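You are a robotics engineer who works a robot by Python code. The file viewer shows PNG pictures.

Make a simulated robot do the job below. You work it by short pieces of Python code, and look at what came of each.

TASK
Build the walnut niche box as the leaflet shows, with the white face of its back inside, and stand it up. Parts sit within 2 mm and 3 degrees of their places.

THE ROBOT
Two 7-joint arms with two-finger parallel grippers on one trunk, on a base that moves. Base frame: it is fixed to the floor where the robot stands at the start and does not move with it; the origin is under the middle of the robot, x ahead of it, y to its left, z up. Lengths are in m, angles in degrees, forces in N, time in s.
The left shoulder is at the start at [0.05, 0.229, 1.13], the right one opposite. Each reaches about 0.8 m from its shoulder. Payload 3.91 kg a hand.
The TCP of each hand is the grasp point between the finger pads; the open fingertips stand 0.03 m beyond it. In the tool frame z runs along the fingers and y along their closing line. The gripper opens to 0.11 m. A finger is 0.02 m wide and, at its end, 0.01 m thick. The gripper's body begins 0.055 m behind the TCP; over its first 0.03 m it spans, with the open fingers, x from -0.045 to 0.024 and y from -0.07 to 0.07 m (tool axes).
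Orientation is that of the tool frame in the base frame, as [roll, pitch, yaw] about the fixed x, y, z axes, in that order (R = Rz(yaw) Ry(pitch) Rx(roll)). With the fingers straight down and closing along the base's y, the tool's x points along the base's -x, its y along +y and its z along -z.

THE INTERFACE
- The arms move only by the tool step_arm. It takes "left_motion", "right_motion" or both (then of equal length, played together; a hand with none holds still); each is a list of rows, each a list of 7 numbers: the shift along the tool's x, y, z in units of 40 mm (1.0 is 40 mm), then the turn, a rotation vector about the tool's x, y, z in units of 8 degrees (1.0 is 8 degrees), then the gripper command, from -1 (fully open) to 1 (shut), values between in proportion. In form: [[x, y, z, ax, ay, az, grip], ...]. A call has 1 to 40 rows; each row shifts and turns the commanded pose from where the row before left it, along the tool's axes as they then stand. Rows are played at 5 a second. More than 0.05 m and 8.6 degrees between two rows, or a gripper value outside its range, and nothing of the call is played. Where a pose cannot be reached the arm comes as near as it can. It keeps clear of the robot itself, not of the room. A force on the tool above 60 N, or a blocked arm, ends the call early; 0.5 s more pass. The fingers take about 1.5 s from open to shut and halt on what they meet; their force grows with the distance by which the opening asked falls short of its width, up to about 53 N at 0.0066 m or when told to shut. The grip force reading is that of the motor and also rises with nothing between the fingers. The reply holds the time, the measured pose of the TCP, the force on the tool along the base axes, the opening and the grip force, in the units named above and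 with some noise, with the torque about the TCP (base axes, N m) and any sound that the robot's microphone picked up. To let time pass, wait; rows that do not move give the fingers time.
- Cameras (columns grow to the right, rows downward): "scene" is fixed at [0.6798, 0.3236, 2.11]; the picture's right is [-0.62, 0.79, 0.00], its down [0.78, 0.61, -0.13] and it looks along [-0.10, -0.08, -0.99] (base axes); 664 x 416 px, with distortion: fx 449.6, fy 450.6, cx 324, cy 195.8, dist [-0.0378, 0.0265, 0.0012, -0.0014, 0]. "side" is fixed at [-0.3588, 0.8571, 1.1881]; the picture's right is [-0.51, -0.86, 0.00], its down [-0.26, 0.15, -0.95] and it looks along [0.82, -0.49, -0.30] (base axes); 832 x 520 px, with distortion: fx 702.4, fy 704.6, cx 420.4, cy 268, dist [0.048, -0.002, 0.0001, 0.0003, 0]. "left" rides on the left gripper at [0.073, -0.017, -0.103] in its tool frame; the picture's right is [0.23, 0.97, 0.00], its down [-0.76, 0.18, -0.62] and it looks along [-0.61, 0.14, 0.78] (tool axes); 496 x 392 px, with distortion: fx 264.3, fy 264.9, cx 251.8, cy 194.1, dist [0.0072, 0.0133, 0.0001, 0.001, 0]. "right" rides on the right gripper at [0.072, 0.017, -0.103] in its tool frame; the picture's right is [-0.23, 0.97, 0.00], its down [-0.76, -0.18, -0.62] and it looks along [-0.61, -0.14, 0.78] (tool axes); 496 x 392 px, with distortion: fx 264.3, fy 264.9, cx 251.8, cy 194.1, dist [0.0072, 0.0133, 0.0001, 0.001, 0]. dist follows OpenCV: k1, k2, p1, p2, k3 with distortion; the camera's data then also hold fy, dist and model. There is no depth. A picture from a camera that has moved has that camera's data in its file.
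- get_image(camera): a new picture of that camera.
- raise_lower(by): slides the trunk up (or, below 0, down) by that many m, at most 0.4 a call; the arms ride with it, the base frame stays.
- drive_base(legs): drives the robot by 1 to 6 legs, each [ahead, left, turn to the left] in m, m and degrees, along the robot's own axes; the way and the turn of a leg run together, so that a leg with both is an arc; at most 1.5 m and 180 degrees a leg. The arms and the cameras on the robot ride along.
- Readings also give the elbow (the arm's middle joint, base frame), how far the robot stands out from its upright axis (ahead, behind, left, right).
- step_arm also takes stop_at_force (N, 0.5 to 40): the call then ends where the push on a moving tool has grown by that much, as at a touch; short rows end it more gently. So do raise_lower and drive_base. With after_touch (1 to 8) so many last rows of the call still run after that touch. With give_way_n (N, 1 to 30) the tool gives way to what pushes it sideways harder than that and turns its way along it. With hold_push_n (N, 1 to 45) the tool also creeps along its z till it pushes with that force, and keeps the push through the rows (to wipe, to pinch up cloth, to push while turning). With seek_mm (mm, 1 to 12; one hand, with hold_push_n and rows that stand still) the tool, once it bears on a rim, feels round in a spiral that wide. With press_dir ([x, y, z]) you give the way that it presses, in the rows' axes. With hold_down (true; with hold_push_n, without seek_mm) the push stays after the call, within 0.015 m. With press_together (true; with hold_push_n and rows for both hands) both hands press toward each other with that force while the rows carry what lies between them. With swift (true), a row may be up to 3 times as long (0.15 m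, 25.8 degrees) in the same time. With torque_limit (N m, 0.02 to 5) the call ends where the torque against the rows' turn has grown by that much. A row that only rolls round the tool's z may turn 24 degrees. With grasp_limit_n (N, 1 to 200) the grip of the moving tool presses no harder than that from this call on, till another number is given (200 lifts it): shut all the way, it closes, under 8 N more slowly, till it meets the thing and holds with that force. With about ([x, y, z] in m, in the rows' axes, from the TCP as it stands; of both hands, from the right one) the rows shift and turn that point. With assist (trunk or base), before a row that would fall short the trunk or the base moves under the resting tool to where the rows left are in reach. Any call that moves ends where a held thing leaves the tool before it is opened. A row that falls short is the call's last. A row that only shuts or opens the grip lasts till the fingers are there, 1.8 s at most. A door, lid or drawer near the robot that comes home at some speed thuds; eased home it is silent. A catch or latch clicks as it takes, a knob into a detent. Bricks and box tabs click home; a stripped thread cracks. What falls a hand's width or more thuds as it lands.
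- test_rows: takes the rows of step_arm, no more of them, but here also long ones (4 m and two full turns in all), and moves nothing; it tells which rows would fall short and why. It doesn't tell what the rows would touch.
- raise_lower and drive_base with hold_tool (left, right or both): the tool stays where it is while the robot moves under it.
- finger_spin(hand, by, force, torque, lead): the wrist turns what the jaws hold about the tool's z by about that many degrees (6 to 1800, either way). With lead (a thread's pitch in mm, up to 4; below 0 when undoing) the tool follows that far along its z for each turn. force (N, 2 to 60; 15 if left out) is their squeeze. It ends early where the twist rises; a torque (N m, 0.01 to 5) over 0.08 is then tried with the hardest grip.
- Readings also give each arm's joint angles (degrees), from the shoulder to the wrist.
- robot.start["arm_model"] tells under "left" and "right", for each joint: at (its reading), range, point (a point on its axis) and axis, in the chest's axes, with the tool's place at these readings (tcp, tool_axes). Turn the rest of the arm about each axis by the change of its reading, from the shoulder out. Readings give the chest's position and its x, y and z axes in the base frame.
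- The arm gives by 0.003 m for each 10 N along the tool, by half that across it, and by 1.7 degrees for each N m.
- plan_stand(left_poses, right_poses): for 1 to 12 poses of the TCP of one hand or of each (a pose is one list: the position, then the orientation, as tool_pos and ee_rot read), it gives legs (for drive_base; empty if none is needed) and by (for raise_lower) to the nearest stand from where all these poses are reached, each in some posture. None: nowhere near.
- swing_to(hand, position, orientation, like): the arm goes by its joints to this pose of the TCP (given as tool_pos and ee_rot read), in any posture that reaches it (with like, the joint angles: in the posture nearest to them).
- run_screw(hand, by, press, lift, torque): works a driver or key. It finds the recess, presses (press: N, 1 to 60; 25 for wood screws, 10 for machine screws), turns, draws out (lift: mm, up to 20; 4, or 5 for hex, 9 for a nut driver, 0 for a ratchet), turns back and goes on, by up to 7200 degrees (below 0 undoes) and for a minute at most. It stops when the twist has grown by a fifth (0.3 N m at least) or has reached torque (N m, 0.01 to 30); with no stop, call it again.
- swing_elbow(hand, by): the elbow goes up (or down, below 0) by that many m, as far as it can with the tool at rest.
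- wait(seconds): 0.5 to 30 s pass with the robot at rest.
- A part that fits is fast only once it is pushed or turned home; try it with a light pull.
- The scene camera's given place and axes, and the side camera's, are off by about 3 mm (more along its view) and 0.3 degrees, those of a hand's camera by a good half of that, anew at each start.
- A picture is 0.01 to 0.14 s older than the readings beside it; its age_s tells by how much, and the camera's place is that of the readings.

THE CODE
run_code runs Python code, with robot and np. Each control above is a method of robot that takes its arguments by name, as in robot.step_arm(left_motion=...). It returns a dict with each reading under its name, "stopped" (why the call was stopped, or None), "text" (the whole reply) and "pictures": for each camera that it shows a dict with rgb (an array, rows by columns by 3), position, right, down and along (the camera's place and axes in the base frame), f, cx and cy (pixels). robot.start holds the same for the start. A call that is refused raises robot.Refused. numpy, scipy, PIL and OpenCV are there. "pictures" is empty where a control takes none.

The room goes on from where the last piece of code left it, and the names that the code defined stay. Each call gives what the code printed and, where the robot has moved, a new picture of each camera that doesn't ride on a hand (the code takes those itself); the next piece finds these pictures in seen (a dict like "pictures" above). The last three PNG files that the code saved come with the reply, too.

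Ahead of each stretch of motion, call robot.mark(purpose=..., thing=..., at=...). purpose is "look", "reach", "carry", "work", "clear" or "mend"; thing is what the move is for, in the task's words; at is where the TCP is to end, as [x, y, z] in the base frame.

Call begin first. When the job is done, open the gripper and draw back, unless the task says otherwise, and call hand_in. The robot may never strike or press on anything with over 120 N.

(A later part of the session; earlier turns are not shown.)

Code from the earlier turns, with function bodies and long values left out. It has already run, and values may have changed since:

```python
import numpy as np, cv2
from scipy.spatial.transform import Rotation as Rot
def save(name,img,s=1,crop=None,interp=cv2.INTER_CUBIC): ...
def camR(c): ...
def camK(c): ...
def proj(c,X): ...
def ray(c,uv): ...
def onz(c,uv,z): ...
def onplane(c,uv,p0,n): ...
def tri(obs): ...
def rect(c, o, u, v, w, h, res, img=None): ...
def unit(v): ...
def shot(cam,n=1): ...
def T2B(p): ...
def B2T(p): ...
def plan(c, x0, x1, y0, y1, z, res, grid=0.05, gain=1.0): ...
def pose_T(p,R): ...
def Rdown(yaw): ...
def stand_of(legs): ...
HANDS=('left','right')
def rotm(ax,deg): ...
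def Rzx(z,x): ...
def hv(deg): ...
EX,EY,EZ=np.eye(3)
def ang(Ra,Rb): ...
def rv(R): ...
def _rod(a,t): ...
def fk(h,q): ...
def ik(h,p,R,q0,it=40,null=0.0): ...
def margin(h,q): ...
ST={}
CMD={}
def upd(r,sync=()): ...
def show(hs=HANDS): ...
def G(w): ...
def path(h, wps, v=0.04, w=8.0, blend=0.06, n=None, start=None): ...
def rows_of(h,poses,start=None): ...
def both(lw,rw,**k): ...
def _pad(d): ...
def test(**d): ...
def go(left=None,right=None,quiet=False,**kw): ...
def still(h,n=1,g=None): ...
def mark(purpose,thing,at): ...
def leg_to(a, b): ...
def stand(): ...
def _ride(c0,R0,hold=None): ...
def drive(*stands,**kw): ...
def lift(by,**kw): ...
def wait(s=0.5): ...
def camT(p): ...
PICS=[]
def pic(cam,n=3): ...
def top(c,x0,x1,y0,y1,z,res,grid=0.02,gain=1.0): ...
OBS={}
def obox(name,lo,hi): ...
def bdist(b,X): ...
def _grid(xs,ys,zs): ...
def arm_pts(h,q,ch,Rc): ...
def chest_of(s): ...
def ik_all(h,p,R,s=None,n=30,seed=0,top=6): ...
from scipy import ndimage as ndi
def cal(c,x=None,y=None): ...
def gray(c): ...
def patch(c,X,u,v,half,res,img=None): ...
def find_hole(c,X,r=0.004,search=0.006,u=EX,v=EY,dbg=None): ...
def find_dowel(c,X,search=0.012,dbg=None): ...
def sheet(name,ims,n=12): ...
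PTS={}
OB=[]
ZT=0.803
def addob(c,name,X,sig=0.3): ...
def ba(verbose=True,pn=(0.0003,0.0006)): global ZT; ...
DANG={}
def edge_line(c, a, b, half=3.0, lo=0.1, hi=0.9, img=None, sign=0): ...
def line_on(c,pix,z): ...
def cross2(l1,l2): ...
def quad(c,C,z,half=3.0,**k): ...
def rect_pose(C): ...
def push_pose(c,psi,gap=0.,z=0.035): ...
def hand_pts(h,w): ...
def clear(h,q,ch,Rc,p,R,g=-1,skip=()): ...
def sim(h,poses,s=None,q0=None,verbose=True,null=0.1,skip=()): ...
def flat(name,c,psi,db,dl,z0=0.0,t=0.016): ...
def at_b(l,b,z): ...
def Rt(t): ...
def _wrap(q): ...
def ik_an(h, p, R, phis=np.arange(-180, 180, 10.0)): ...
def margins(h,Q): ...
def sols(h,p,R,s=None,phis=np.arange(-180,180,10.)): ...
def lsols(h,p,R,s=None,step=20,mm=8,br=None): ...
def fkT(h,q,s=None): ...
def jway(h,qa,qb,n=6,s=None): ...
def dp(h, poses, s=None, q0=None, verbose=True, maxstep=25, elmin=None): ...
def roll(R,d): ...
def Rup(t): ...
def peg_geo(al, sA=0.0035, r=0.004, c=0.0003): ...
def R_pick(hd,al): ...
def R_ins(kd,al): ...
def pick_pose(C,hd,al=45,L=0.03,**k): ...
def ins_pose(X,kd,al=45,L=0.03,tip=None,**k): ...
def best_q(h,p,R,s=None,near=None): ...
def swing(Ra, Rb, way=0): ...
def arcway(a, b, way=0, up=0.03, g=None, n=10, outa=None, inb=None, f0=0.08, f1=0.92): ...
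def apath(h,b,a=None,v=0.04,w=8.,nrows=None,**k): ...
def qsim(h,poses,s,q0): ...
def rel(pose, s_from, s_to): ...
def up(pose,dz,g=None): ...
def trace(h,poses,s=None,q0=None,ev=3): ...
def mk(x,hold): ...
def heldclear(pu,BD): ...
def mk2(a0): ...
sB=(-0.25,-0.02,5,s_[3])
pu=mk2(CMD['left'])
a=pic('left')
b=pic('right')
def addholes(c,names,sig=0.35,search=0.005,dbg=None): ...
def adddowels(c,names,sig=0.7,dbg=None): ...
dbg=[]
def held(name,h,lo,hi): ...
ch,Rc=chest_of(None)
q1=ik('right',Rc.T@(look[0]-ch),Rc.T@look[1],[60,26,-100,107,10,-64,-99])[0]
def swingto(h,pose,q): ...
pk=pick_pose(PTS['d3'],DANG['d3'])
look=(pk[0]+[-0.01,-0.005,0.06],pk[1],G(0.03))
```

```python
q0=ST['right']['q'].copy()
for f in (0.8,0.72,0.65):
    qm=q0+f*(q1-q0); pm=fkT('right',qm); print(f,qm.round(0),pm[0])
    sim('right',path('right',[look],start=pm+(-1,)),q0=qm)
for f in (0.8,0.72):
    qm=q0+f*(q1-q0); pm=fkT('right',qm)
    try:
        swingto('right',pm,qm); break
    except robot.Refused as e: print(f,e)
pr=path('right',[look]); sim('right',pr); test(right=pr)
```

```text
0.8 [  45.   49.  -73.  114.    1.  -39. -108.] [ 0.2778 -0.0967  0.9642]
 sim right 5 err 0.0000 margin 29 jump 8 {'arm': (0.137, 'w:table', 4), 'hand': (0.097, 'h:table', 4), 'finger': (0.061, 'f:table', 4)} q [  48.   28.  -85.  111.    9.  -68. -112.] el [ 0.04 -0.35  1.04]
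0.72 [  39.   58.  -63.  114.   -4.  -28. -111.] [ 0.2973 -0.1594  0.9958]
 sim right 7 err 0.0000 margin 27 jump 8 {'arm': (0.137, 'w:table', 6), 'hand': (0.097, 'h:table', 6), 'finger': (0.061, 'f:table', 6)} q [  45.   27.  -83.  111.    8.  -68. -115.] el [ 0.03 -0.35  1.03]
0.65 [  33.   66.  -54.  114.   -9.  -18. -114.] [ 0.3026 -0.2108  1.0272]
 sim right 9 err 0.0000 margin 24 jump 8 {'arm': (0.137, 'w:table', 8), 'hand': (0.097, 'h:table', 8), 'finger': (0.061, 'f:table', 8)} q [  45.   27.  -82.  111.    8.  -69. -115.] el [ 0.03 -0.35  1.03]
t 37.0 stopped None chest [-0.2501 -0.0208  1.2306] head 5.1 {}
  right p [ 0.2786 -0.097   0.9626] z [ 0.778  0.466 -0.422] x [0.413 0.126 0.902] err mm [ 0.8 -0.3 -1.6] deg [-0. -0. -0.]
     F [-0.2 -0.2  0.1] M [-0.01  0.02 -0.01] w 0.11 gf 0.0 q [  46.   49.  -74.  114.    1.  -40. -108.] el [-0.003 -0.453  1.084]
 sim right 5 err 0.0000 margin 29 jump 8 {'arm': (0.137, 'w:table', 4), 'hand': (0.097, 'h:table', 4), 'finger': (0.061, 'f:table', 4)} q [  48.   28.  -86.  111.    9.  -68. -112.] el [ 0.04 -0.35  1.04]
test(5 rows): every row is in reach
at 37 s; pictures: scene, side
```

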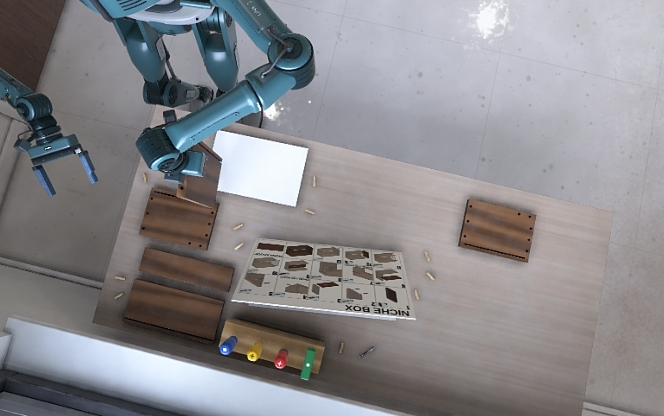

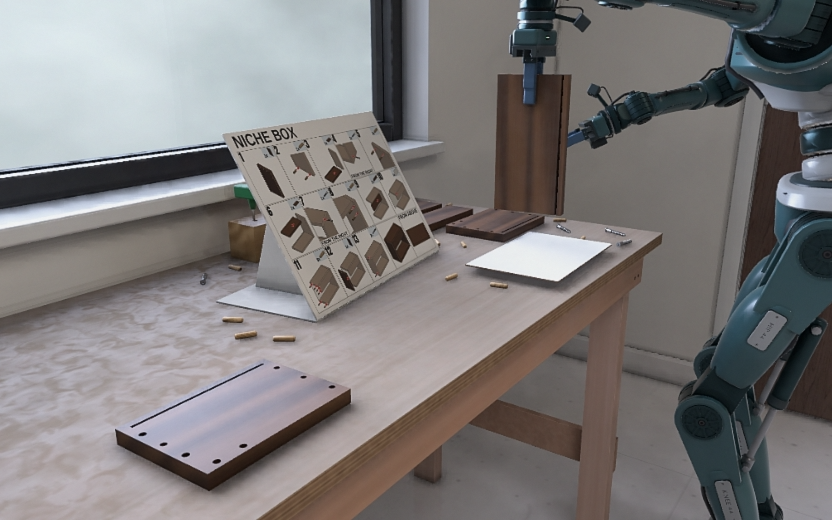

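```python
b0=pic('right')
go(right=pr+[pr[-1]])
b=pic('right'); save('a.png',np.hstack([b0['rgb'],b['rgb']]),1.6); print(b['tR'].T@(b['position']-b['tp']))
save('b.png',top(cal(b),0.14,0.40,-0.03,0.20,ZT+0.004,0.00025,gain=1.2))
```

```text
t 38.4 stopped None chest [-0.2502 -0.0208  1.2308] head 5.0 {"right joints allow a turn about the tool's z of": [150.0, -120.0]}
  right p [0.1884 0.0117 0.8905] z [ 0.624  0.331 -0.708] x [0.624 0.335 0.706] err mm [0.4 0.8 0.9] deg [-0.2  0.  -0.2]
     F [ 0.3 -0.1  0. ] M [-0.01 -0.03 -0.02] w 0.0303 gf 0.1 q [  46.   27.  -84.  111.    9.  -69. -114.] el [ 0.036 -0.348  1.036]
[ 0.0711  0.0169 -0.1023]
at 38 s; pictures: scene, side, a.png, b.png
```

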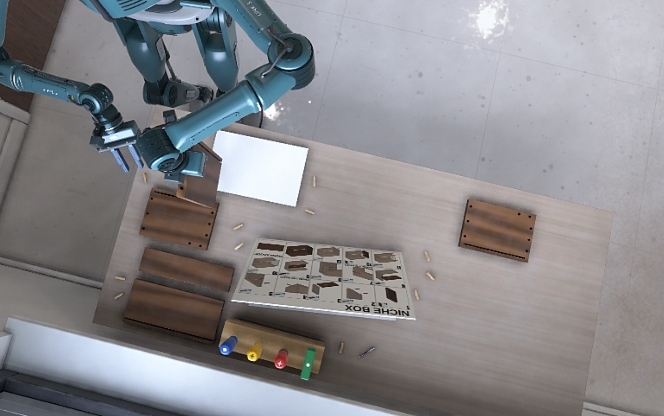

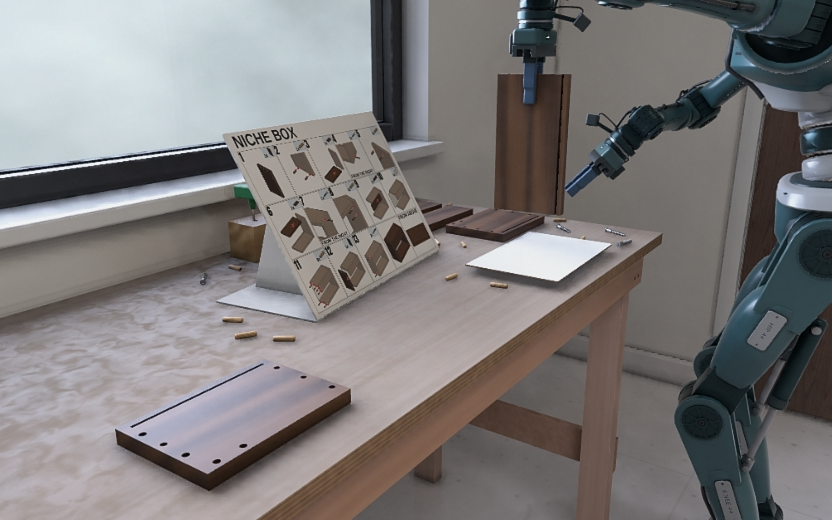

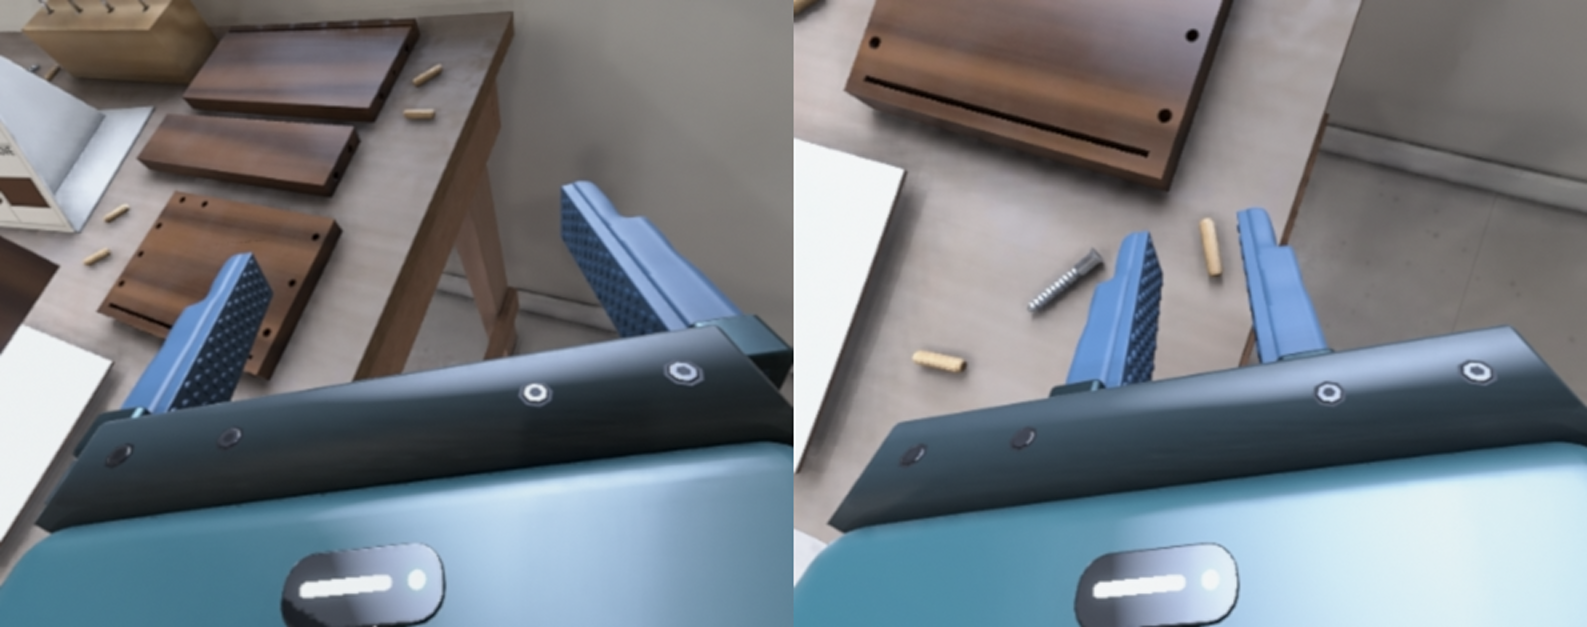

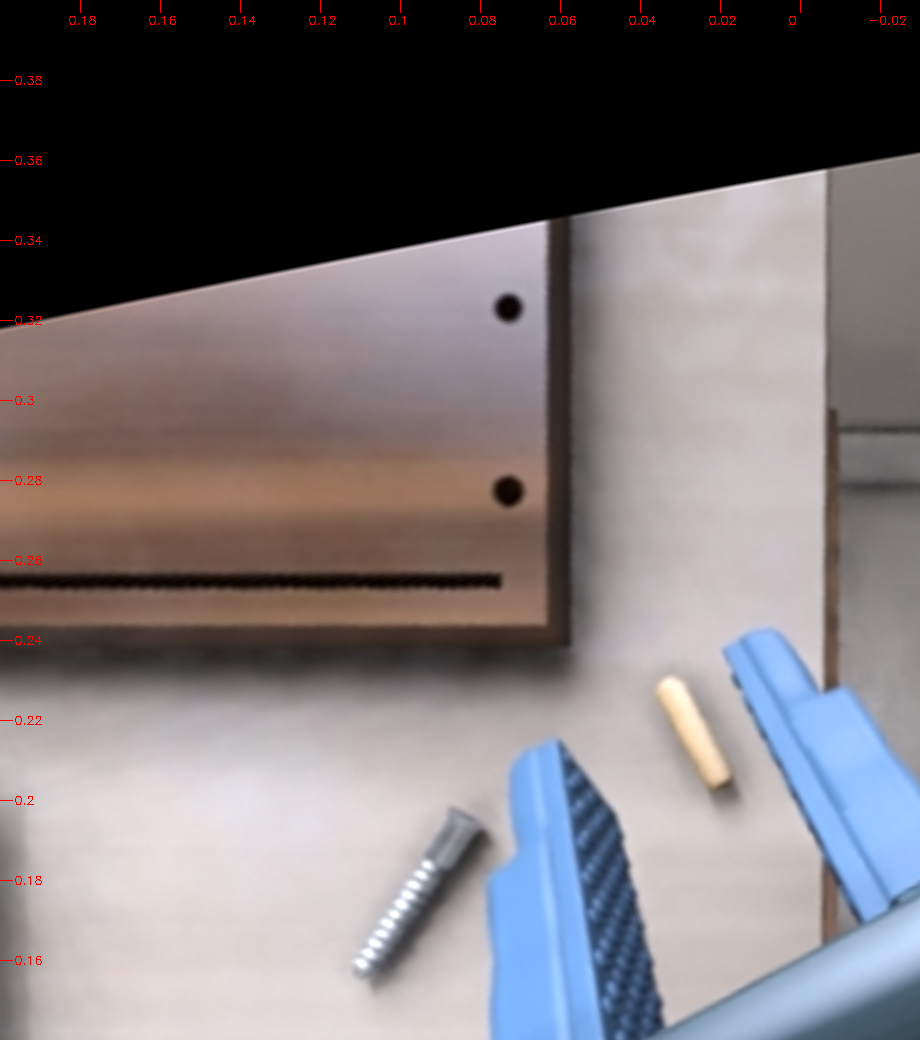

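```python
lib8=r'''
from scipy.optimize import minimize
DOWEL=[(-0.015,0.0029),(-0.0132,0.004),(0.0132,0.004),(0.015,0.0029)]
def rev_outline(c,C,u,prof):
    u=unit(u); a=unit(np.cross(u,[0.3,0.5,0.8])); b=np.cross(u,a); t=np.linspace(0,2*np.pi,32,endpoint=False)
    ring=np.cos(t)[:,None]*a+np.sin(t)[:,None]*b
    P=proj(c,np.vstack([C+s*u+r*ring for s,r in prof])); H=P[cv2.convexHull(P.astype(np.float32),returnPoints=False)[:,0]]
    H=np.vstack([H,H[:1]]); L=np.r_[0,np.cumsum(np.linalg.norm(np.diff(H,axis=0),axis=1))]; s=np.linspace(0,L[-1],120,endpoint=False)
    Q=np.c_[np.interp(s,L,H[:,0]),np.interp(s,L,H[:,1])]; t=np.roll(Q,-1,0)-np.roll(Q,1,0); t/=np.linalg.norm(t,axis=1)[:,None]; n=np.c_[t[:,1],-t[:,0]]
    if ((Q-Q.mean(0))*n).sum()<0: n=-n
    return Q,n
def samp(img,P): return np.stack([ndi.map_coordinates(img[...,k],[P[:,1],P[:,0]],order=1,mode='nearest') for k in range(img.shape[2])],-1)
def woodfeat(c):
    im=c['rgb']; return np.dstack([2.0*(im[...,0]-im[...,2]),0.6*im.mean(-1)])
def outline_score(F,Q,n,d=0.7): return np.sqrt(np.linalg.norm(samp(F,Q-d*n)-samp(F,Q+d*n),axis=1)+4).mean()
def draw_out(c,Qs,scale=8,pad=14):
    A=np.vstack(Qs); x0,y0=np.maximum(0,A.min(0)-pad).astype(int); x1,y1=(A.max(0)+pad).astype(int)
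    im=np.clip(cv2.resize(c['rgb'][y0:y1,x0:x1],None,fx=scale,fy=scale,interpolation=cv2.INTER_CUBIC),0,255).astype(np.uint8).copy()
    for Q in Qs:
        for q in Q: cv2.circle(im,tuple(np.round((q-[x0,y0]+0.5)*scale-0.5).astype(int)),1,(255,0,0),-1)
    return im
def fit_lying(c,C,angd,prof=DOWEL,pitch=0.,F=None,name=None):
    F=woodfeat(c) if F is None else F; C=np.array(C,float)
    def pose(x): return C+[x[0]*1e-3,x[1]*1e-3,0],hv(angd+x[2]*3)*np.cos(pitch)+EZ*np.sin(pitch)
    f=lambda x:-outline_score(F,*rev_outline(c,*pose(x),prof))
    r=min((minimize(f,x0,method='Nelder-Mead',options=dict(xatol=0.02,fatol=1e-4,initial_simplex=np.array(x0)+np.vstack([np.zeros(3),0.7*np.eye(3)]))) for x0 in ([0,0,0],[1,0,0],[-1,0,0],[0,1,0],[0,-1,0])),key=lambda r:r.fun)
    if name: save(name,draw_out(c,[rev_outline(c,*pose(r.x),prof)[0]]))
    return pose(r.x)[0],angd+r.x[2]*3,-r.fun
def finger_lines(w):
    return [np.array([[0.01,k*w/2,z] for z in np.linspace(-0.02,0.03,26)]+[[x,k*w/2,0.03] for x in np.linspace(0.01,-0.01,11)]+[[-0.01,k*w/2,z] for z in np.linspace(0.03,0.0,16)]) for k in (1,-1)]
def mount(h):
    L=[p for p in PICS if p['name']==h]
    t=np.mean([p['tR'].T@(p['position']-p['tp']) for p in L],0); R=Rot.from_matrix([p['tR'].T@camR(p).T for p in L]).mean().as_matrix()
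    return t,R
def tool_of(c):
    # tool pose from the picture's own camera data (less noisy than one reading)
    t,Rm=mount(c['name']); R=camR(c).T@Rm.T; return c['position']-R@t,R
'''
open('/workdir/lib8.py','w').write(lib8); exec(lib8)
dbg=[]
addholes(b0,['R6','R7','R8','R1','R2','R3','R4','R5'],dbg=dbg); addholes(b,['R6','R7','R1'],dbg=dbg)
def adddowels(c,names,sig=0.5):
    cc=cal(c)
    for n in names:
        X,an,l=find_dowel(cc,PTS[n],search=0.006); X,an,s_=fit_lying(cc,X,an); addob(cc,n,X,sig); print(' ',c['name'],n,((X-PTS[n])*1e3).round(1),round(an,1),round(DANG[n],1),round(s_,1))
OB[:]=[o for o in OB if not (o[1][0]=='d' and PICS[o[0]]['name'] in HANDS)]
adddowels(PICS[2],['d6','d7','d8','d9','d10','d11']); adddowels(PICS[3],['d4']); adddowels(PICS[4],['d7','d9','d10']); adddowels(PICS[11],['d7','d8','d2']); adddowels(PICS[12],['d3'])
adddowels(b0,['d1','d2','d5','d6']); adddowels(b,['d3','d4'])
ba(); sheet('a.png',dbg)
bc=cal(b); print(fit_lying(bc,PTS['d3'],DANG['d3'],name='b.png'))
p_,R_=tool_of(b); save('c.png',draw_out(bc,[proj(bc,L@R_.T+p_) for L in finger_lines(0.0303)],6))
for h in HANDS: print(h,mount(h)[0],np.std([p['tR'].T@(p['position']-p['tp']) for p in PICS if p['name']==h],0))
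```

```text
right R6 [-4.5 -3.4  0. ] 3.5
  right R7 [-5.5 -3.1  0. ] 3.4
  right R8 [-6.5 -3.2  0. ] 3.5
  right R1 [-3.8 -7.4  0. ] 3.6
  right R2 [-4.7 -7.7  0. ] 3.6
  right R3 [ 7.9 -6.8  0. ] 4.6
  right R4 [-6.5 -7.9  0. ] 3.6
  right R5 [-7.  -6.9  0. ] 3.6
  right R6 [-6.5 -2.8  0. ] 3.5
  right R7 [-7.7 -2.5  0. ] 3.3
  right R1 [ 3.2 -6.2  0. ] 4.0
  left d6 [0.4 0.1 0. ] 134.2 132.3 6.3
  left d7 [ 0.5 -0.5  0. ] 83.9 85.5 6.3
  left d8 [ 0.1 -0.7  0. ] 11.2 14.0 6.4
  left d9 [1.1 0.3 0. ] 35.0 35.9 6.4
  left d10 [ 0.5 -0.6  0. ] 56.8 59.5 6.5
  left d11 [0.8 0.1 0. ] 29.1 30.1 6.2
  right d4 [-1.5  0.3  0. ] 99.0 98.7 6.0
  left d7 [ 0.4 -0.6  0. ] 85.6 85.5 6.5
  left d9 [1.3 0.2 0. ] 34.9 35.9 6.5
  left d10 [ 1.3 -0.1  0. ] 57.8 59.5 6.6
  left d7 [1.1 0.4 0. ] 85.8 85.5 6.5
  left d8 [0.7 0.6 0. ] 13.5 14.0 6.0
  left d2 [ 2.6 -0.8  0. ] 91.7 94.9 5.8
  right d3 [2.4 1.3 0. ] 28.7 28.3 6.0
  right d1 [-11.6  -2.5   0. ] 135.4 136.3 5.6
  right d2 [-9.4 -1.8  0. ] 92.1 94.9 5.7
  right d5 [ -4.8 -10.3   0. ] 136.4 137.5 5.6
  right d6 [-4.5 -8.3  0. ] 130.2 132.3 5.9
  right d3 [-4.1 -1.5  0. ] 29.2 28.3 6.0
  right d4 [-0.8 -4.1  0. ] 98.9 98.7 6.2
scene [-0.5 -1.   4.7] [-0.03 -0.   -0.12] sd [1.6 1.9 1.2] [0.08 0.07 0.04]
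side [ 1.  -0.4 -2.6] [ 0.17 -0.16  0.05] sd [1.4 1.4 1.6] [0.08 0.07 0.1 ]
left [-0.2 -0.7 -0.3] [-0.12 -0.21 -0.12] sd [0.7 0.7 0.8] [0.09 0.07 0.06]
right [-1.1  1.6 -5.9] [-0.05 -0.18  0.1 ] sd [0.7 0.7 0.7] [0.09 0.08 0.07]
ZT 0.8007 +- 0.0005
 pic 0 scene 37 rms 0.46 worst lfBL 1.5 
 pic 1 side 23 rms 0.36 worst lfTR 0.8 
 pic 2 left 9 rms 0.62 worst W1 1.3 [-0.  0.  0.]
 pic 3 right 3 rms 0.89 worst d4 1.0 [ 0.  0. -0.]
 pic 4 left 7 rms 0.46 worst lfBL 1.0 [ 0.  0. -0.]
 pic 6 left 3 rms 0.16 worst E2 0.2 [-0. -0. -0.]
 pic 11 left 9 rms 0.50 worst d2 0.7 [ 0.1 -0.1  0. ]
 pic 13 right 12 rms 1.91 worst R3 6.2 [ 0.1 -0.1  0. ]
 pic 14 right 5 rms 2.96 worst R1 6.6 [-0.1  0.1 -0. ]
 pic 12 right 1 rms 0.43 worst d3 0.4 [-0. -0.  0.]
(array([0.2184, 0.0289, 0.8047]), np.float64(28.847469484050915), np.float64(6.14574670791626))
left [ 0.0725 -0.0165 -0.1033] [0.0007 0.0005 0.0008]
right [ 0.0725  0.0165 -0.1022] [0.0011 0.0009 0.0006]
at 38 s; pictures: a.png, b.png, c.png
```

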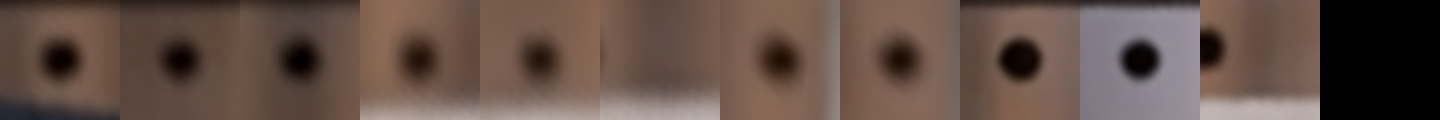

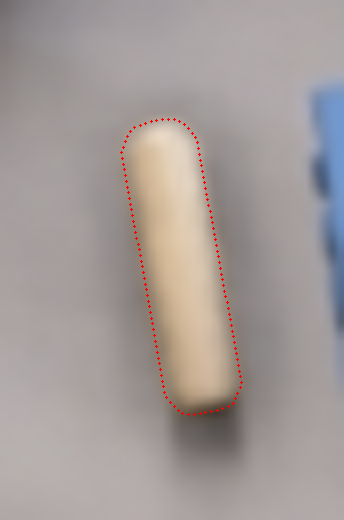

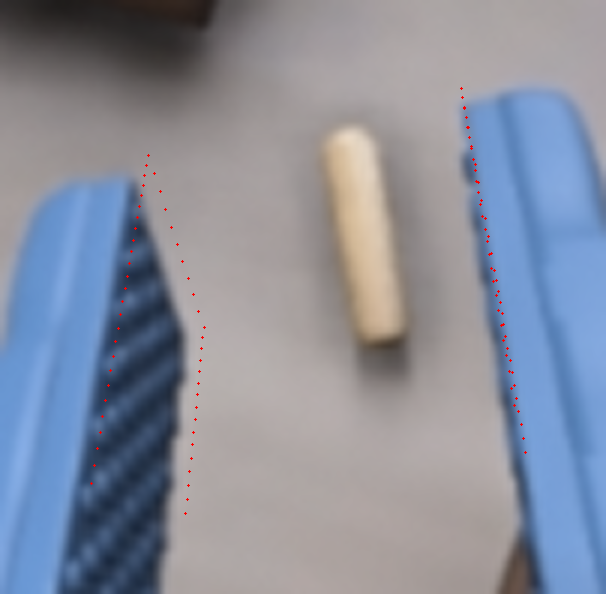

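```python
src=open('/workdir/lib3.py').read()
src=src.replace("        if TOUCH: out.append","        if DIST: out.append(np.array([(np.linalg.norm(P[ni[a_]]-P[ni[b_]])-d_)/0.00015 for a_,b_,d_ in DIST]))\n        if TOUCH: out.append").replace("[.0012,.0012,.002]","[.0016,.0016,.0035]").replace('pn=(0.0003,0.0006)','pn=(0.0002,0.0003)')
i0=src.index('def ba('); i1=src.index('TOUCH=[]'); BASRC=src[i0:i1]; exec(BASRC)
OB[:]=[o for o in OB if not ((o[0]==13 and o[1]=='R3') or (o[0]==14 and o[1]=='R1') or (o[1]=='lfBL' and o[0]==4))]
ba(False); addholes(b0,['R3']); addholes(b,['R1']); ba()
ims=[]
for c,w_ in ((b,0.0303),(b0,0.11),(PICS[6],0.0607),(PICS[4],0.104)):
    cc=cal(c); p_,R_=tool_of(c)
    for L in finger_lines(w_):
        im=draw_out(cc,[proj(cc,L[12:46]@R_.T+p_)],7,12); o=np.zeros((480,380,3),np.uint8); im=im[:480,:380]; o[:im.shape[0],:im.shape[1]]=im; ims.append(o)
sheet('a.png',ims,4)
```

```text
right R3 [-0.7 -0.2  0. ] 3.7
  right R1 [ 0.3 -0.8  0. ] 3.5
scene [ 0.3 -1.3  4.1] [-0.03  0.02 -0.12] sd [1.6 1.9 1.3] [0.09 0.07 0.05]
side [ 1.1 -0.4 -3.1] [ 0.15 -0.15  0.04] sd [1.5 1.4 1.7] [0.08 0.07 0.1 ]
left [ 0.1 -0.6 -0.9] [-0.1  -0.19 -0.09] sd [0.8 0.8 0.8] [0.09 0.08 0.06]
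right [-0.9  1.3 -6.8] [ 0.   -0.13  0.02] sd [0.7 0.7 0.8] [0.09 0.08 0.07]
ZT 0.8011 +- 0.0006
 pic 0 scene 37 rms 0.32 worst lfTR 1.0 
 pic 1 side 23 rms 0.34 worst lfTR 0.8 
 pic 2 left 9 rms 0.55 worst W1 1.2 [-0.1  0.1 -0. ]
 pic 3 right 3 rms 0.76 worst W1 0.9 [ 0.   0.1 -0. ]
 pic 4 left 6 rms 0.20 worst d7 0.4 [ 0.   0.1 -0. ]
 pic 6 left 3 rms 0.09 worst E2 0.1 [-0.1 -0.  -0. ]
 pic 11 left 9 rms 0.43 worst W3 0.8 [ 0.2 -0.2  0. ]
 pic 13 right 12 rms 0.20 worst d2 0.3 [ 0.2 -0.2  0. ]
 pic 14 right 5 rms 0.22 worst d4 0.3 [-0.2  0.1 -0. ]
 pic 12 right 1 rms 0.59 worst d3 0.6 [-0. -0.  0.]
at 38 s; pictures: a.png
```

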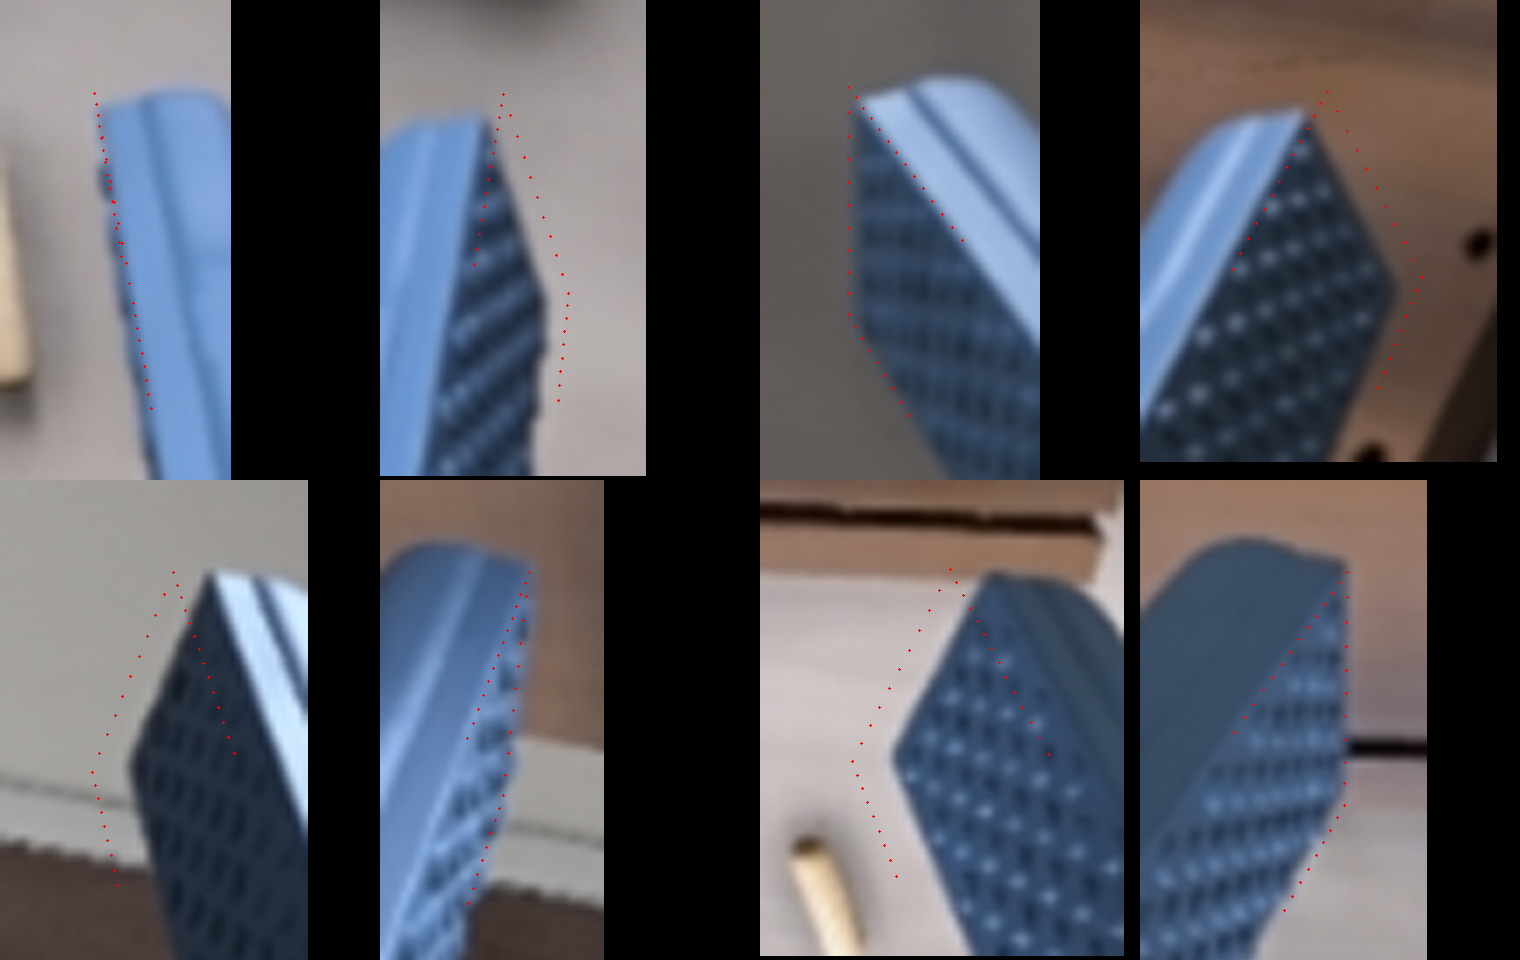

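```python
rows=[]
for i in range(4):
    wait(0.5); o=[]
    for h in HANDS:
        c=pic(h,1); o+=list(c['position']*1e3)+list(rv(camR(c)@camR(PICS[11 if h=='left' else 14]).T))+list(ST[h]['p']*1e3)+list(rv(ST[h]['R']@CMD[h][1].T))
    rows.append(o)
rows=np.array(rows); print(rows[:,:12].round(2)); print(rows[:,12:].round(2)); print(CMD['left'][0],CMD['right'][0])
for h in HANDS: print(h,mount(h)[0],mount(h)[1].round(4))
```

```text
[[ 128.47  228.26 1214.8    -0.02   -0.01   -0.    198.12  251.3  1110.1     0.28    0.24    0.1 ]
 [ 128.47  228.26 1214.8    -0.01   -0.01   -0.    198.12  251.3  1110.1     0.28    0.24    0.1 ]
 [ 128.47  228.26 1214.8    -0.01   -0.01   -0.    198.12  251.3  1110.1     0.28    0.24    0.1 ]
 [ 128.47  228.26 1214.8    -0.01   -0.01   -0.    198.12  251.3  1110.1     0.28    0.24    0.1 ]]
[[ 178.16  -13.13 1012.3    -0.03    0.23    0.14  188.93   11.53  891.     -0.06   -0.03   -0.32]
 [ 178.47  -13.16 1012.2    -0.04    0.23    0.12  189.39   10.87  890.2    -0.06   -0.03   -0.32]
 [ 178.42  -13.03 1012.2    -0.04    0.24    0.13  189.34   11.01  890.2    -0.06   -0.03   -0.32]
 [ 178.33  -12.99 1012.2    -0.04    0.24    0.13  189.25   11.05  890.2    -0.06   -0.03   -0.32]]
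[0.1989 0.2519 1.1114] [0.1881 0.0109 0.8896]
left [ 0.0722 -0.0164 -0.1038] [[ 0.2271 -0.7613 -0.6073]
 [ 0.9739  0.1783  0.1405]
 [ 0.0013 -0.6234  0.7819]]
right [ 0.0719  0.0164 -0.1016] [[-0.2266 -0.7613 -0.6075]
 [ 0.974  -0.1754 -0.1434]
 [ 0.0026 -0.6242  0.7813]]
at 40 s; pictures: scene, side
```

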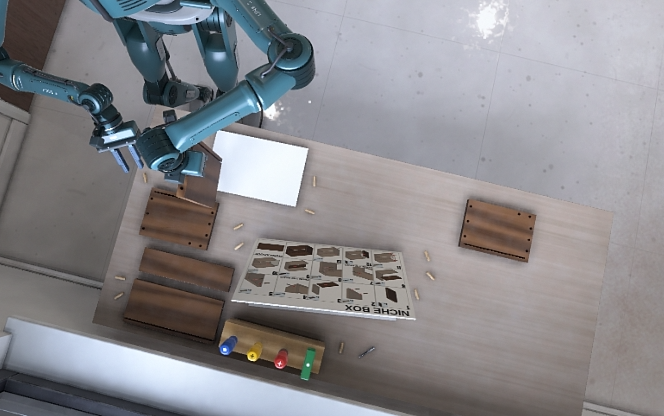

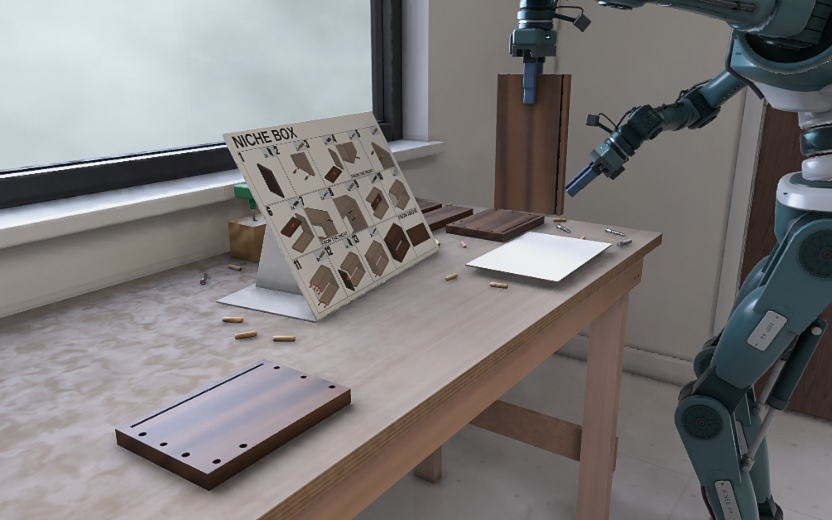

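```python
def mount(h):
    s=-1 if h=='left' else 1; a=np.radians(13.15)*s; e=np.radians(38.55)
    al=np.array([-np.sin(e)*np.cos(a),-np.sin(e)*np.sin(a),np.cos(e)]); ri=np.array([-np.sin(a),np.cos(a),0])
    return np.array([0.0725,s*0.0169,-0.103]),np.array([ri,np.cross(al,ri),al]).T
for h in HANDS:
    L=[p for p in PICS if p['name']==h and p['t']<39]
    print(h,np.mean([rv(tool_of(p)[1].T@p['tR']) for p in L],0),np.mean([p['tR'].T@(tool_of(p)[0]-p['tp']) for p in L],0))
def pix_line(P):
    w=np.ones(len(P))
    for k in range(5):
        m=(P*w[:,None]).sum(0)/w.sum(); ev,V=np.linalg.eigh(((P-m)*w[:,None]).T@(P-m)); r=(P-m)@V[:,0]; w=1/(1+(r/0.3)**2)
    return m,V[:,1]
FO=[]; ims=[]
for i,w_,dy in ((2,0.11,(0.003,0.0)),(3,0.11,(0.0005,0.002)),(13,0.11,(0.0005,0.002)),(6,0.0607,(0.003,None))):
    c=PICS[i]; cc=cal(c); p_,R_=tool_of(c); im=c['rgb']; blue=((im[...,2]-im[...,0])/(im.sum(-1)/3+15)*100).astype(np.float32)
    for k,d_ in zip((1,-1),dy):
        if d_ is None: continue
        f=lambda x,z:p_+R_@np.array([x,k*(w_/2+d_),z])
        near=pix_line(edge_line(cc,f(0.01,0.028),f(0.01,0.0),2.5,0,1)); tip=pix_line(edge_line(cc,f(0.01,0.03),f(-0.01,0.03),2.5,0.15,0.85,img=blue)); far=pix_line(edge_line(cc,f(-0.01,0.028),f(-0.01,0.005),2.5,0,1,img=blue))
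        cn,cf=cross2(near,tip),cross2(far,tip); FO+=[(i,k,1,w_,cn),(i,k,-1,w_,cf)]
        im2=draw_out(cc,[np.array([cn,cf])],8,10); o=np.zeros((440,320,3),np.uint8); im2=im2[:440,:320]; o[:im2.shape[0],:im2.shape[1]]=im2; ims.append(o); print(i,k,cn.round(1),cf.round(1))
sheet('a.png',ims,4)
```

```text
left [-0.0392 -0.0138  0.012 ] [-0.0001  0.0003 -0.0005]
right [-0.0974  0.0348  0.0282] [-0.0004 -0.0005  0.0011]
2 1 [352.5 156.6] [338.3 183.1]
2 -1 [150.9 113. ] [151.  145.6]
3 1 [350.9 116.2] [350.8 146.3]
3 -1 [157.  157.4] [170.8 182.8]
13 1 [350.2 115.8] [350.2 146.9]
13 -1 [156.8 158.4] [170.  183.1]
6 1 [312.  148.3] [300.6 175.3]
at 40 s; pictures: a.png
```

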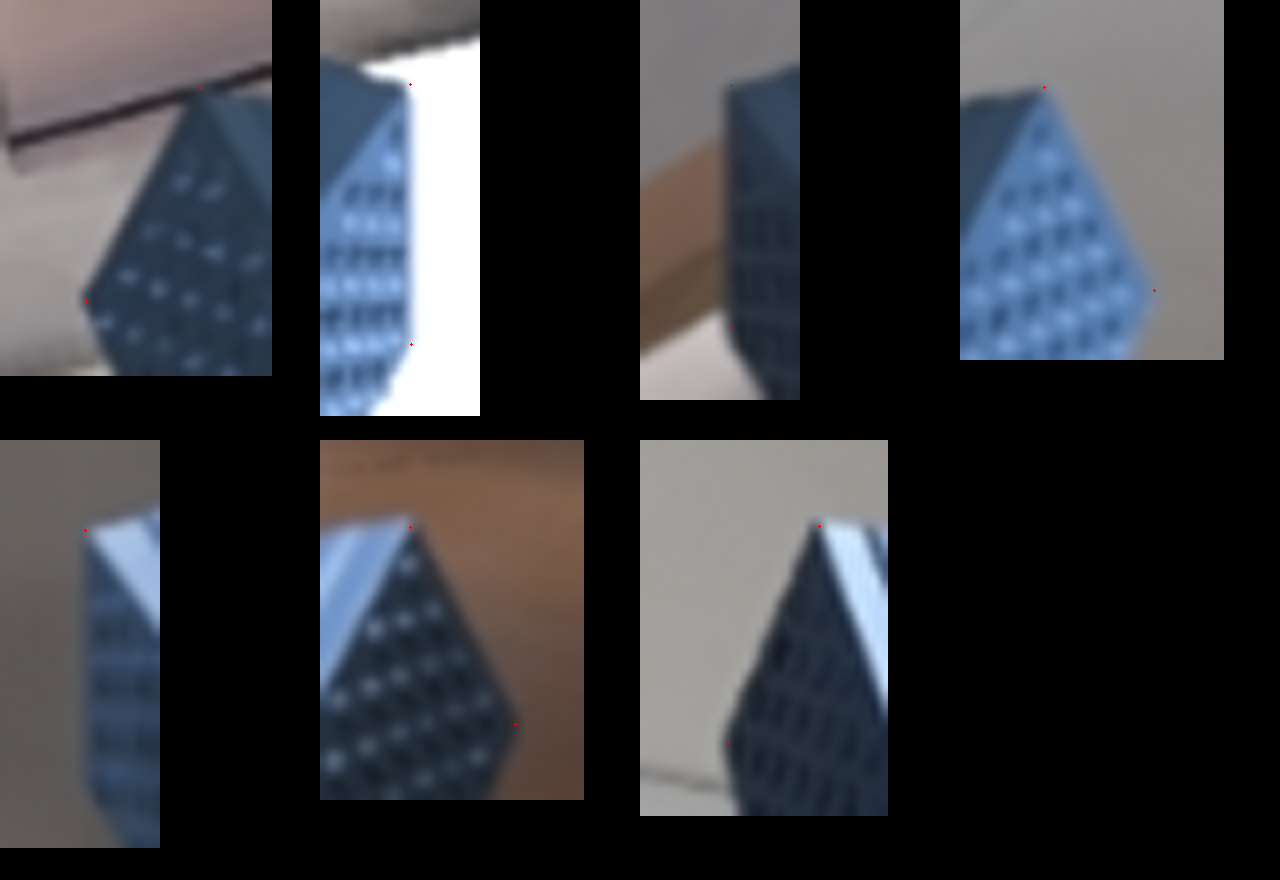

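```python
BASRC2=BASRC.replace("for i in ids])]\n    ni=","for i in ids]),FM]\n    ni=")
BASRC2=BASRC2.replace("global ZT","global ZT,FM").replace("x[25+3*len(names):].reshape(-1,6)","x[25+3*len(names):-3].reshape(-1,6)")
BASRC2=BASRC2.replace("        if DIST:","""        out.append((x[-3:]-[0.0005,0.01,0.03])/[0.0012,0.0006,0.0006])
        for i_,k_,sx_,w_,uv_ in FO:
            c=PICS[i_]; k=cams.index(c['name']); p_,R_=TOF[i_]
            out.append((proj(cal(c,x[6*k:6*k+6]),p_+R_@np.array([sx_*x[-2],k_*(w_/2+x[-3]),x[-1]]))-uv_)/0.45)
        if DIST:""")
BASRC2=BASRC2.replace("    pri={","    TOF={o[0]:tool_of(PICS[o[0]]) for o in FO}\n    pri={").replace("    ZT=x[24]\n","    ZT=x[24]; FM=x[-3:].copy()\n    if verbose: print('finger mesh',FM*1e3)\n")
FM=np.array([0.0005,0.01,0.03]); exec(BASRC2); ba(pn=(0.00015,0.0003))
for i_,k_,sx_,w_,uv_ in FO:
    c=PICS[i_]; p_,R_=tool_of(c); print(i_,k_,sx_,(proj(cal(c),p_+R_@np.array([sx_*FM[1],k_*(w_/2+FM[0]),FM[2]]))-uv_).round(1),end='; ')
b2=PICS[-1]; print(); print(tool_of(b2)[0]-CMD['right'][0],rv(tool_of(b2)[1]@CMD['right'][1].T)); print(tool_of(PICS[-2])[0]-CMD['left'][0],rv(tool_of(PICS[-2])[1]@CMD['left'][1].T))
for c in (b,b2):
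    print(fit_lying(cal(c),PTS['d3'],DANG['d3']),find_hole(cal(c),PTS['R6'])[0],find_hole(cal(c),PTS['R7'])[0])
print(PTS['d3'],PTS['R6'],PTS['R7'],PTS['R8'])
```

```text
scene [-0.1 -1.   5.5] [ 0.01  0.02 -0.12] sd [1.6 1.8 0.9] [0.08 0.06 0.04]
side [ 0.8 -0.3 -1.9] [ 0.17 -0.13  0.03] sd [1.3 1.4 1.5] [0.08 0.07 0.1 ]
left [-1.7  0.   0.6] [-0.14 -0.33 -0.11] sd [0.2 0.4 0.5] [0.07 0.06 0.05]
right [-0.8 -0.2 -6. ] [ 0.13 -0.17 -0.05] sd [0.2 0.4 0.5] [0.07 0.06 0.06]
finger mesh [ 1.3095  9.508  29.6319]
ZT 0.8003 +- 0.0003
 pic 0 scene 37 rms 0.32 worst lfTR 0.9 
 pic 1 side 23 rms 0.34 worst lfTR 0.8 
 pic 2 left 9 rms 0.51 worst W1 1.0 [-0.  0.  0.]
 pic 3 right 3 rms 1.05 worst W1 1.3 [ 0.   0.1 -0. ]
 pic 4 left 6 rms 0.24 worst d7 0.4 [ 0.  0. -0.]
 pic 6 left 3 rms 0.03 worst E2 0.1 [-0. -0. -0.]
 pic 11 left 9 rms 0.43 worst W3 0.8 [ 0.1 -0.1  0. ]
 pic 13 right 12 rms 0.25 worst R8 0.3 [ 0.2 -0.1  0. ]
 pic 14 right 5 rms 0.35 worst R1 0.5 [-0.2  0.1 -0.1]
 pic 12 right 1 rms 0.67 worst d3 0.7 [-0.  0.  0.]
2 1 1 [-0.   0.1]; 2 1 -1 [ 0.  -0.3]; 2 -1 1 [-0.2  0.2]; 2 -1 -1 [-0.2  0.2]; 3 1 1 [-0.4 -0.2]; 3 1 -1 [-0.4  0.6]; 3 -1 1 [-0.   0.2]; 3 -1 -1 [-0.6 -0.1]; 13 1 1 [0.3 0.3]; 13 1 -1 [ 0.3 -0.1]; 13 -1 1 [ 0.2 -0.8]; 13 -1 -1 [ 0.3 -0.4]; 6 1 1 [ 0.1 -0.2]; 6 1 -1 [-0.1  0.1]; 
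[ 0.0011  0.0013 -0.0015] [ 0.0271  0.0564 -0.0562]
[ 0.0002 -0.0003  0.0003] [ 0.1547  0.1092 -0.0046]
(array([0.2196, 0.029 , 0.8044]), np.float64(28.69359845549284), np.float64(6.152892112731934)) [0.2746 0.0704 0.8184] [0.3185 0.0703 0.8184]
(array([0.2198, 0.0296, 0.8044]), np.float64(28.90344294282576), np.float64(6.0530476570129395)) [0.2745 0.071  0.8184] [0.3182 0.0709 0.8184]
[0.2189 0.0292 0.8044] [0.2745 0.0706 0.8184] [0.3184 0.0705 0.8184] [0.3625 0.0707 0.8184]
at 40 s; pictures: none, as the robot has not moved
```

```python
def sync(h,c=None):
    c=c or pic(h,1); p,R=tool_of(c); e=(p-CMD[h][0])*1e3; CMD[h]=(p,R,CMD[h][2]); return e.round(1)
def where(h):
    c=pic(h,1); p,R=tool_of(c); return p,R
print(sync('right',b2))
C=np.array([0.2197,0.0293,ZT+0.004]); pk=pick_pose(C,28.8)
pr=path('right',[up(pk,0.012,G(0.022)),up(pk,0.0)],v=0.018,blend=0.01)
mark('reach','dowel',pk[0]); go(right=pr+[pr[-1]]*2)
c=pic('right'); p,R=tool_of(c); print((p-pk[0])*1e3,rv(R@pk[1].T)); print(fit_lying(cal(c),C,28.8)); save('a.png',c['rgb'],5,(180,90,330,230))
```

```text
[ 1.1  1.3 -1.5]
t 42.4 stopped None chest [-0.2502 -0.0209  1.2307] head 5.1 {'left_mean force': [-0.02, 0.26, -4.19], 'right_mean force': [-0.34, 0.16, 0.01], "right joints allow a turn about the tool's z of": [140.0, -120.0]}
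  right p [0.1951 0.0157 0.8313] z [ 0.621  0.341 -0.706] x [0.618 0.341 0.708] err mm [-2.2 -1.2  2.4] deg [-0.  -0.1  0.1]
     F [0.2 0.7 0.1] M [ 0.   -0.02 -0.02] w 0.0215 gf 0.2 q [  43.   25.  -86.  101.    3.  -60. -112.] el [ 0.023 -0.34   1.019]
[-1.5422 -1.4919  0.4491] [-0.0957 -0.1158 -0.0181]
(array([0.22  , 0.0283, 0.8043]), np.float64(28.892357056651306), np.float64(5.65695333480835))
at 42 s; pictures: scene, side, a.png
```

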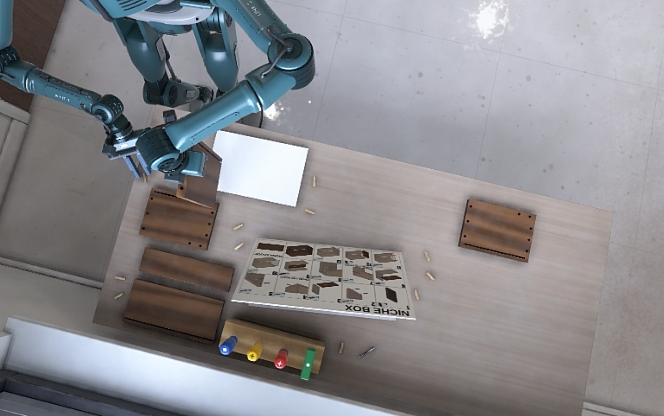

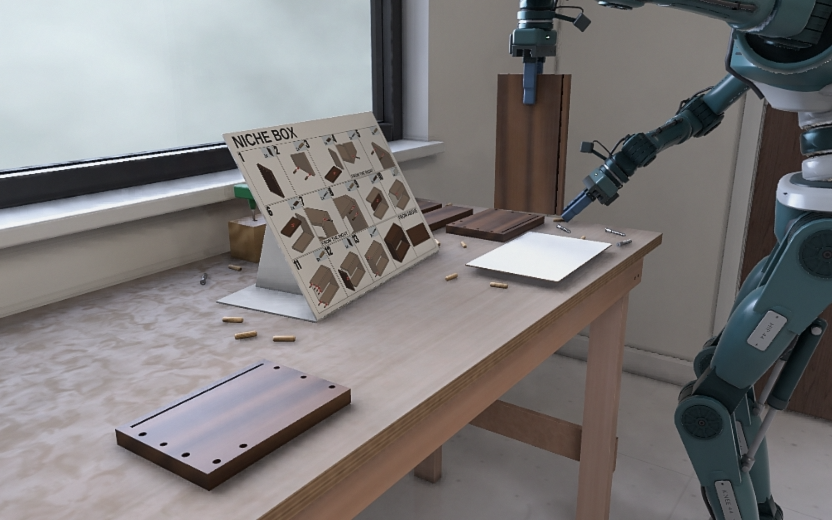

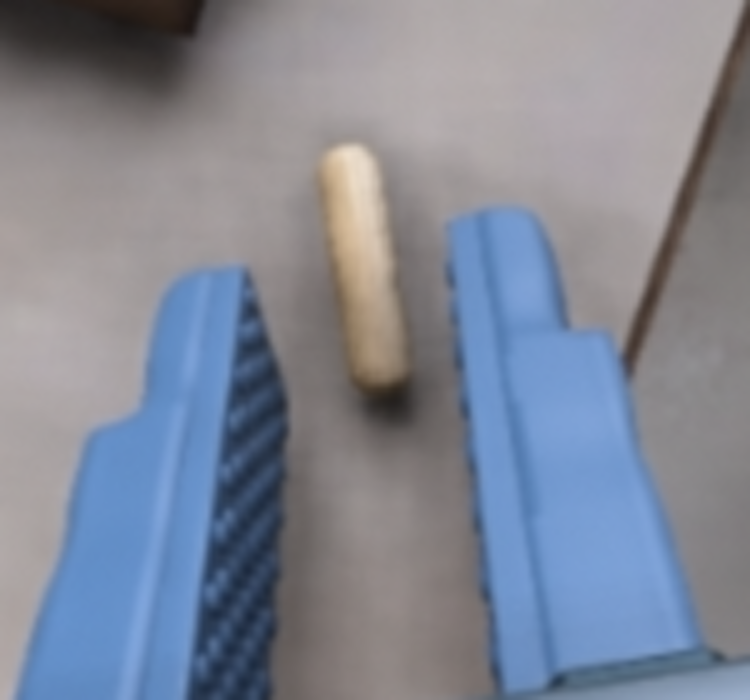

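```python
def nudge(h,d,g=None,n=1,R=None):
    c=CMD[h]; return [(c[0]+np.asarray(d)*(i+1)/n,c[1] if R is None else R,c[2] if g is None else g) for i in range(n)]
pr=nudge('right',hv(28.8)*0.0018+hv(118.8)*-0.0004+[0,0,-0.001],G(0.016))
go(right=pr+[pr[-1]]*2)
c=pic('right'); p,R=tool_of(c); print((p-pk[0])*1e3); f_=fit_lying(cal(c),C,28.8); print(f_,R.T@(f_[0]-p),peg_geo(45)[0]+0.015*peg_geo(45)[1])
```

```text
t 43.1 stopped None chest [-0.2502 -0.0209  1.2307] head 5.1 {'left_mean force': [-0.14, 0.49, -4.9], 'right_mean force': [0.09, -0.43, 0.58], "right joints allow a turn about the tool's z of": [140.0, -120.0]}
  right p [0.198  0.017  0.8295] z [ 0.619  0.342 -0.707] x [0.619 0.342 0.707] err mm [-1.  -0.4  1.6] deg [ 0.  -0.   0.1]
     F [ 1.2  0.5 -0.4] M [0.01 0.   0.01] w 0.0159 gf 0.0 q [  43.   25.  -86.  100.    3.  -59. -112.] el [ 0.029 -0.343  1.016]
[-0.0334 -0.4695  0.3421]
(array([0.2198, 0.0284, 0.8043]), np.float64(31.23310964847713), np.float64(5.470392227172852)) [0.0004 0.0004 0.0357] [0.0007 0.     0.0355]
at 43 s; pictures: scene, side
```

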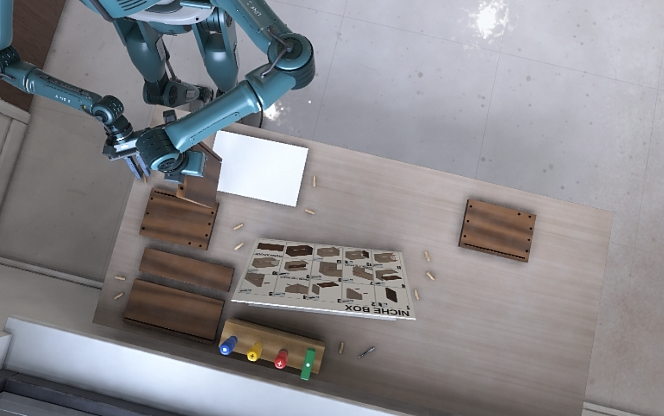

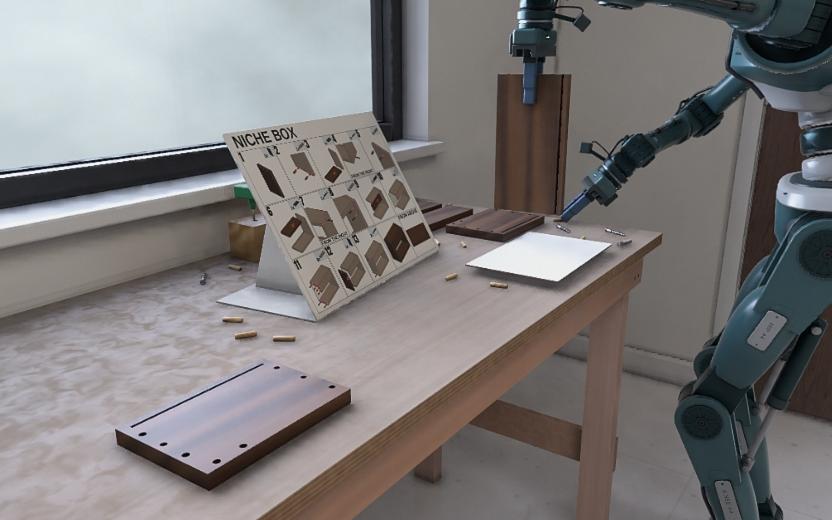

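```python
go(right=still('right',3,1.0))
c=pic('right'); cPick=c; p,R=tool_of(c); print((p-pk[0])*1e3)
rear,u=peg_geo(45); cc=cal(c)
save('a.png',draw_out(cc,[rev_outline(cc,p+R@(rear+0.015*u),R@u,DOWEL)[0]],10,25))
```

```text
t 44.3 stopped None chest [-0.2502 -0.0209  1.2307] head 5.1 {'left_mean force': [0.04, -0.2, -4.29], 'right_mean force': [-0.03, 0.02, -0.03], "right joints allow a turn about the tool's z of": [140.0, -120.0]}
  right p [0.1982 0.0172 0.8294] z [ 0.619  0.342 -0.707] x [0.619 0.342 0.707] err mm [-0.8 -0.3  1.5] deg [ 0.  -0.   0.1]
     F [-0.3  0.3 -0.9] M [-0.   -0.01  0.  ] w 0.0063 gf 53.4 q [  43.   25.  -86.  100.    3.  -59. -112.] el [ 0.03  -0.337  1.019]
[ 0.1123 -0.3556  0.2344]
at 44 s; pictures: scene, side, a.png
```

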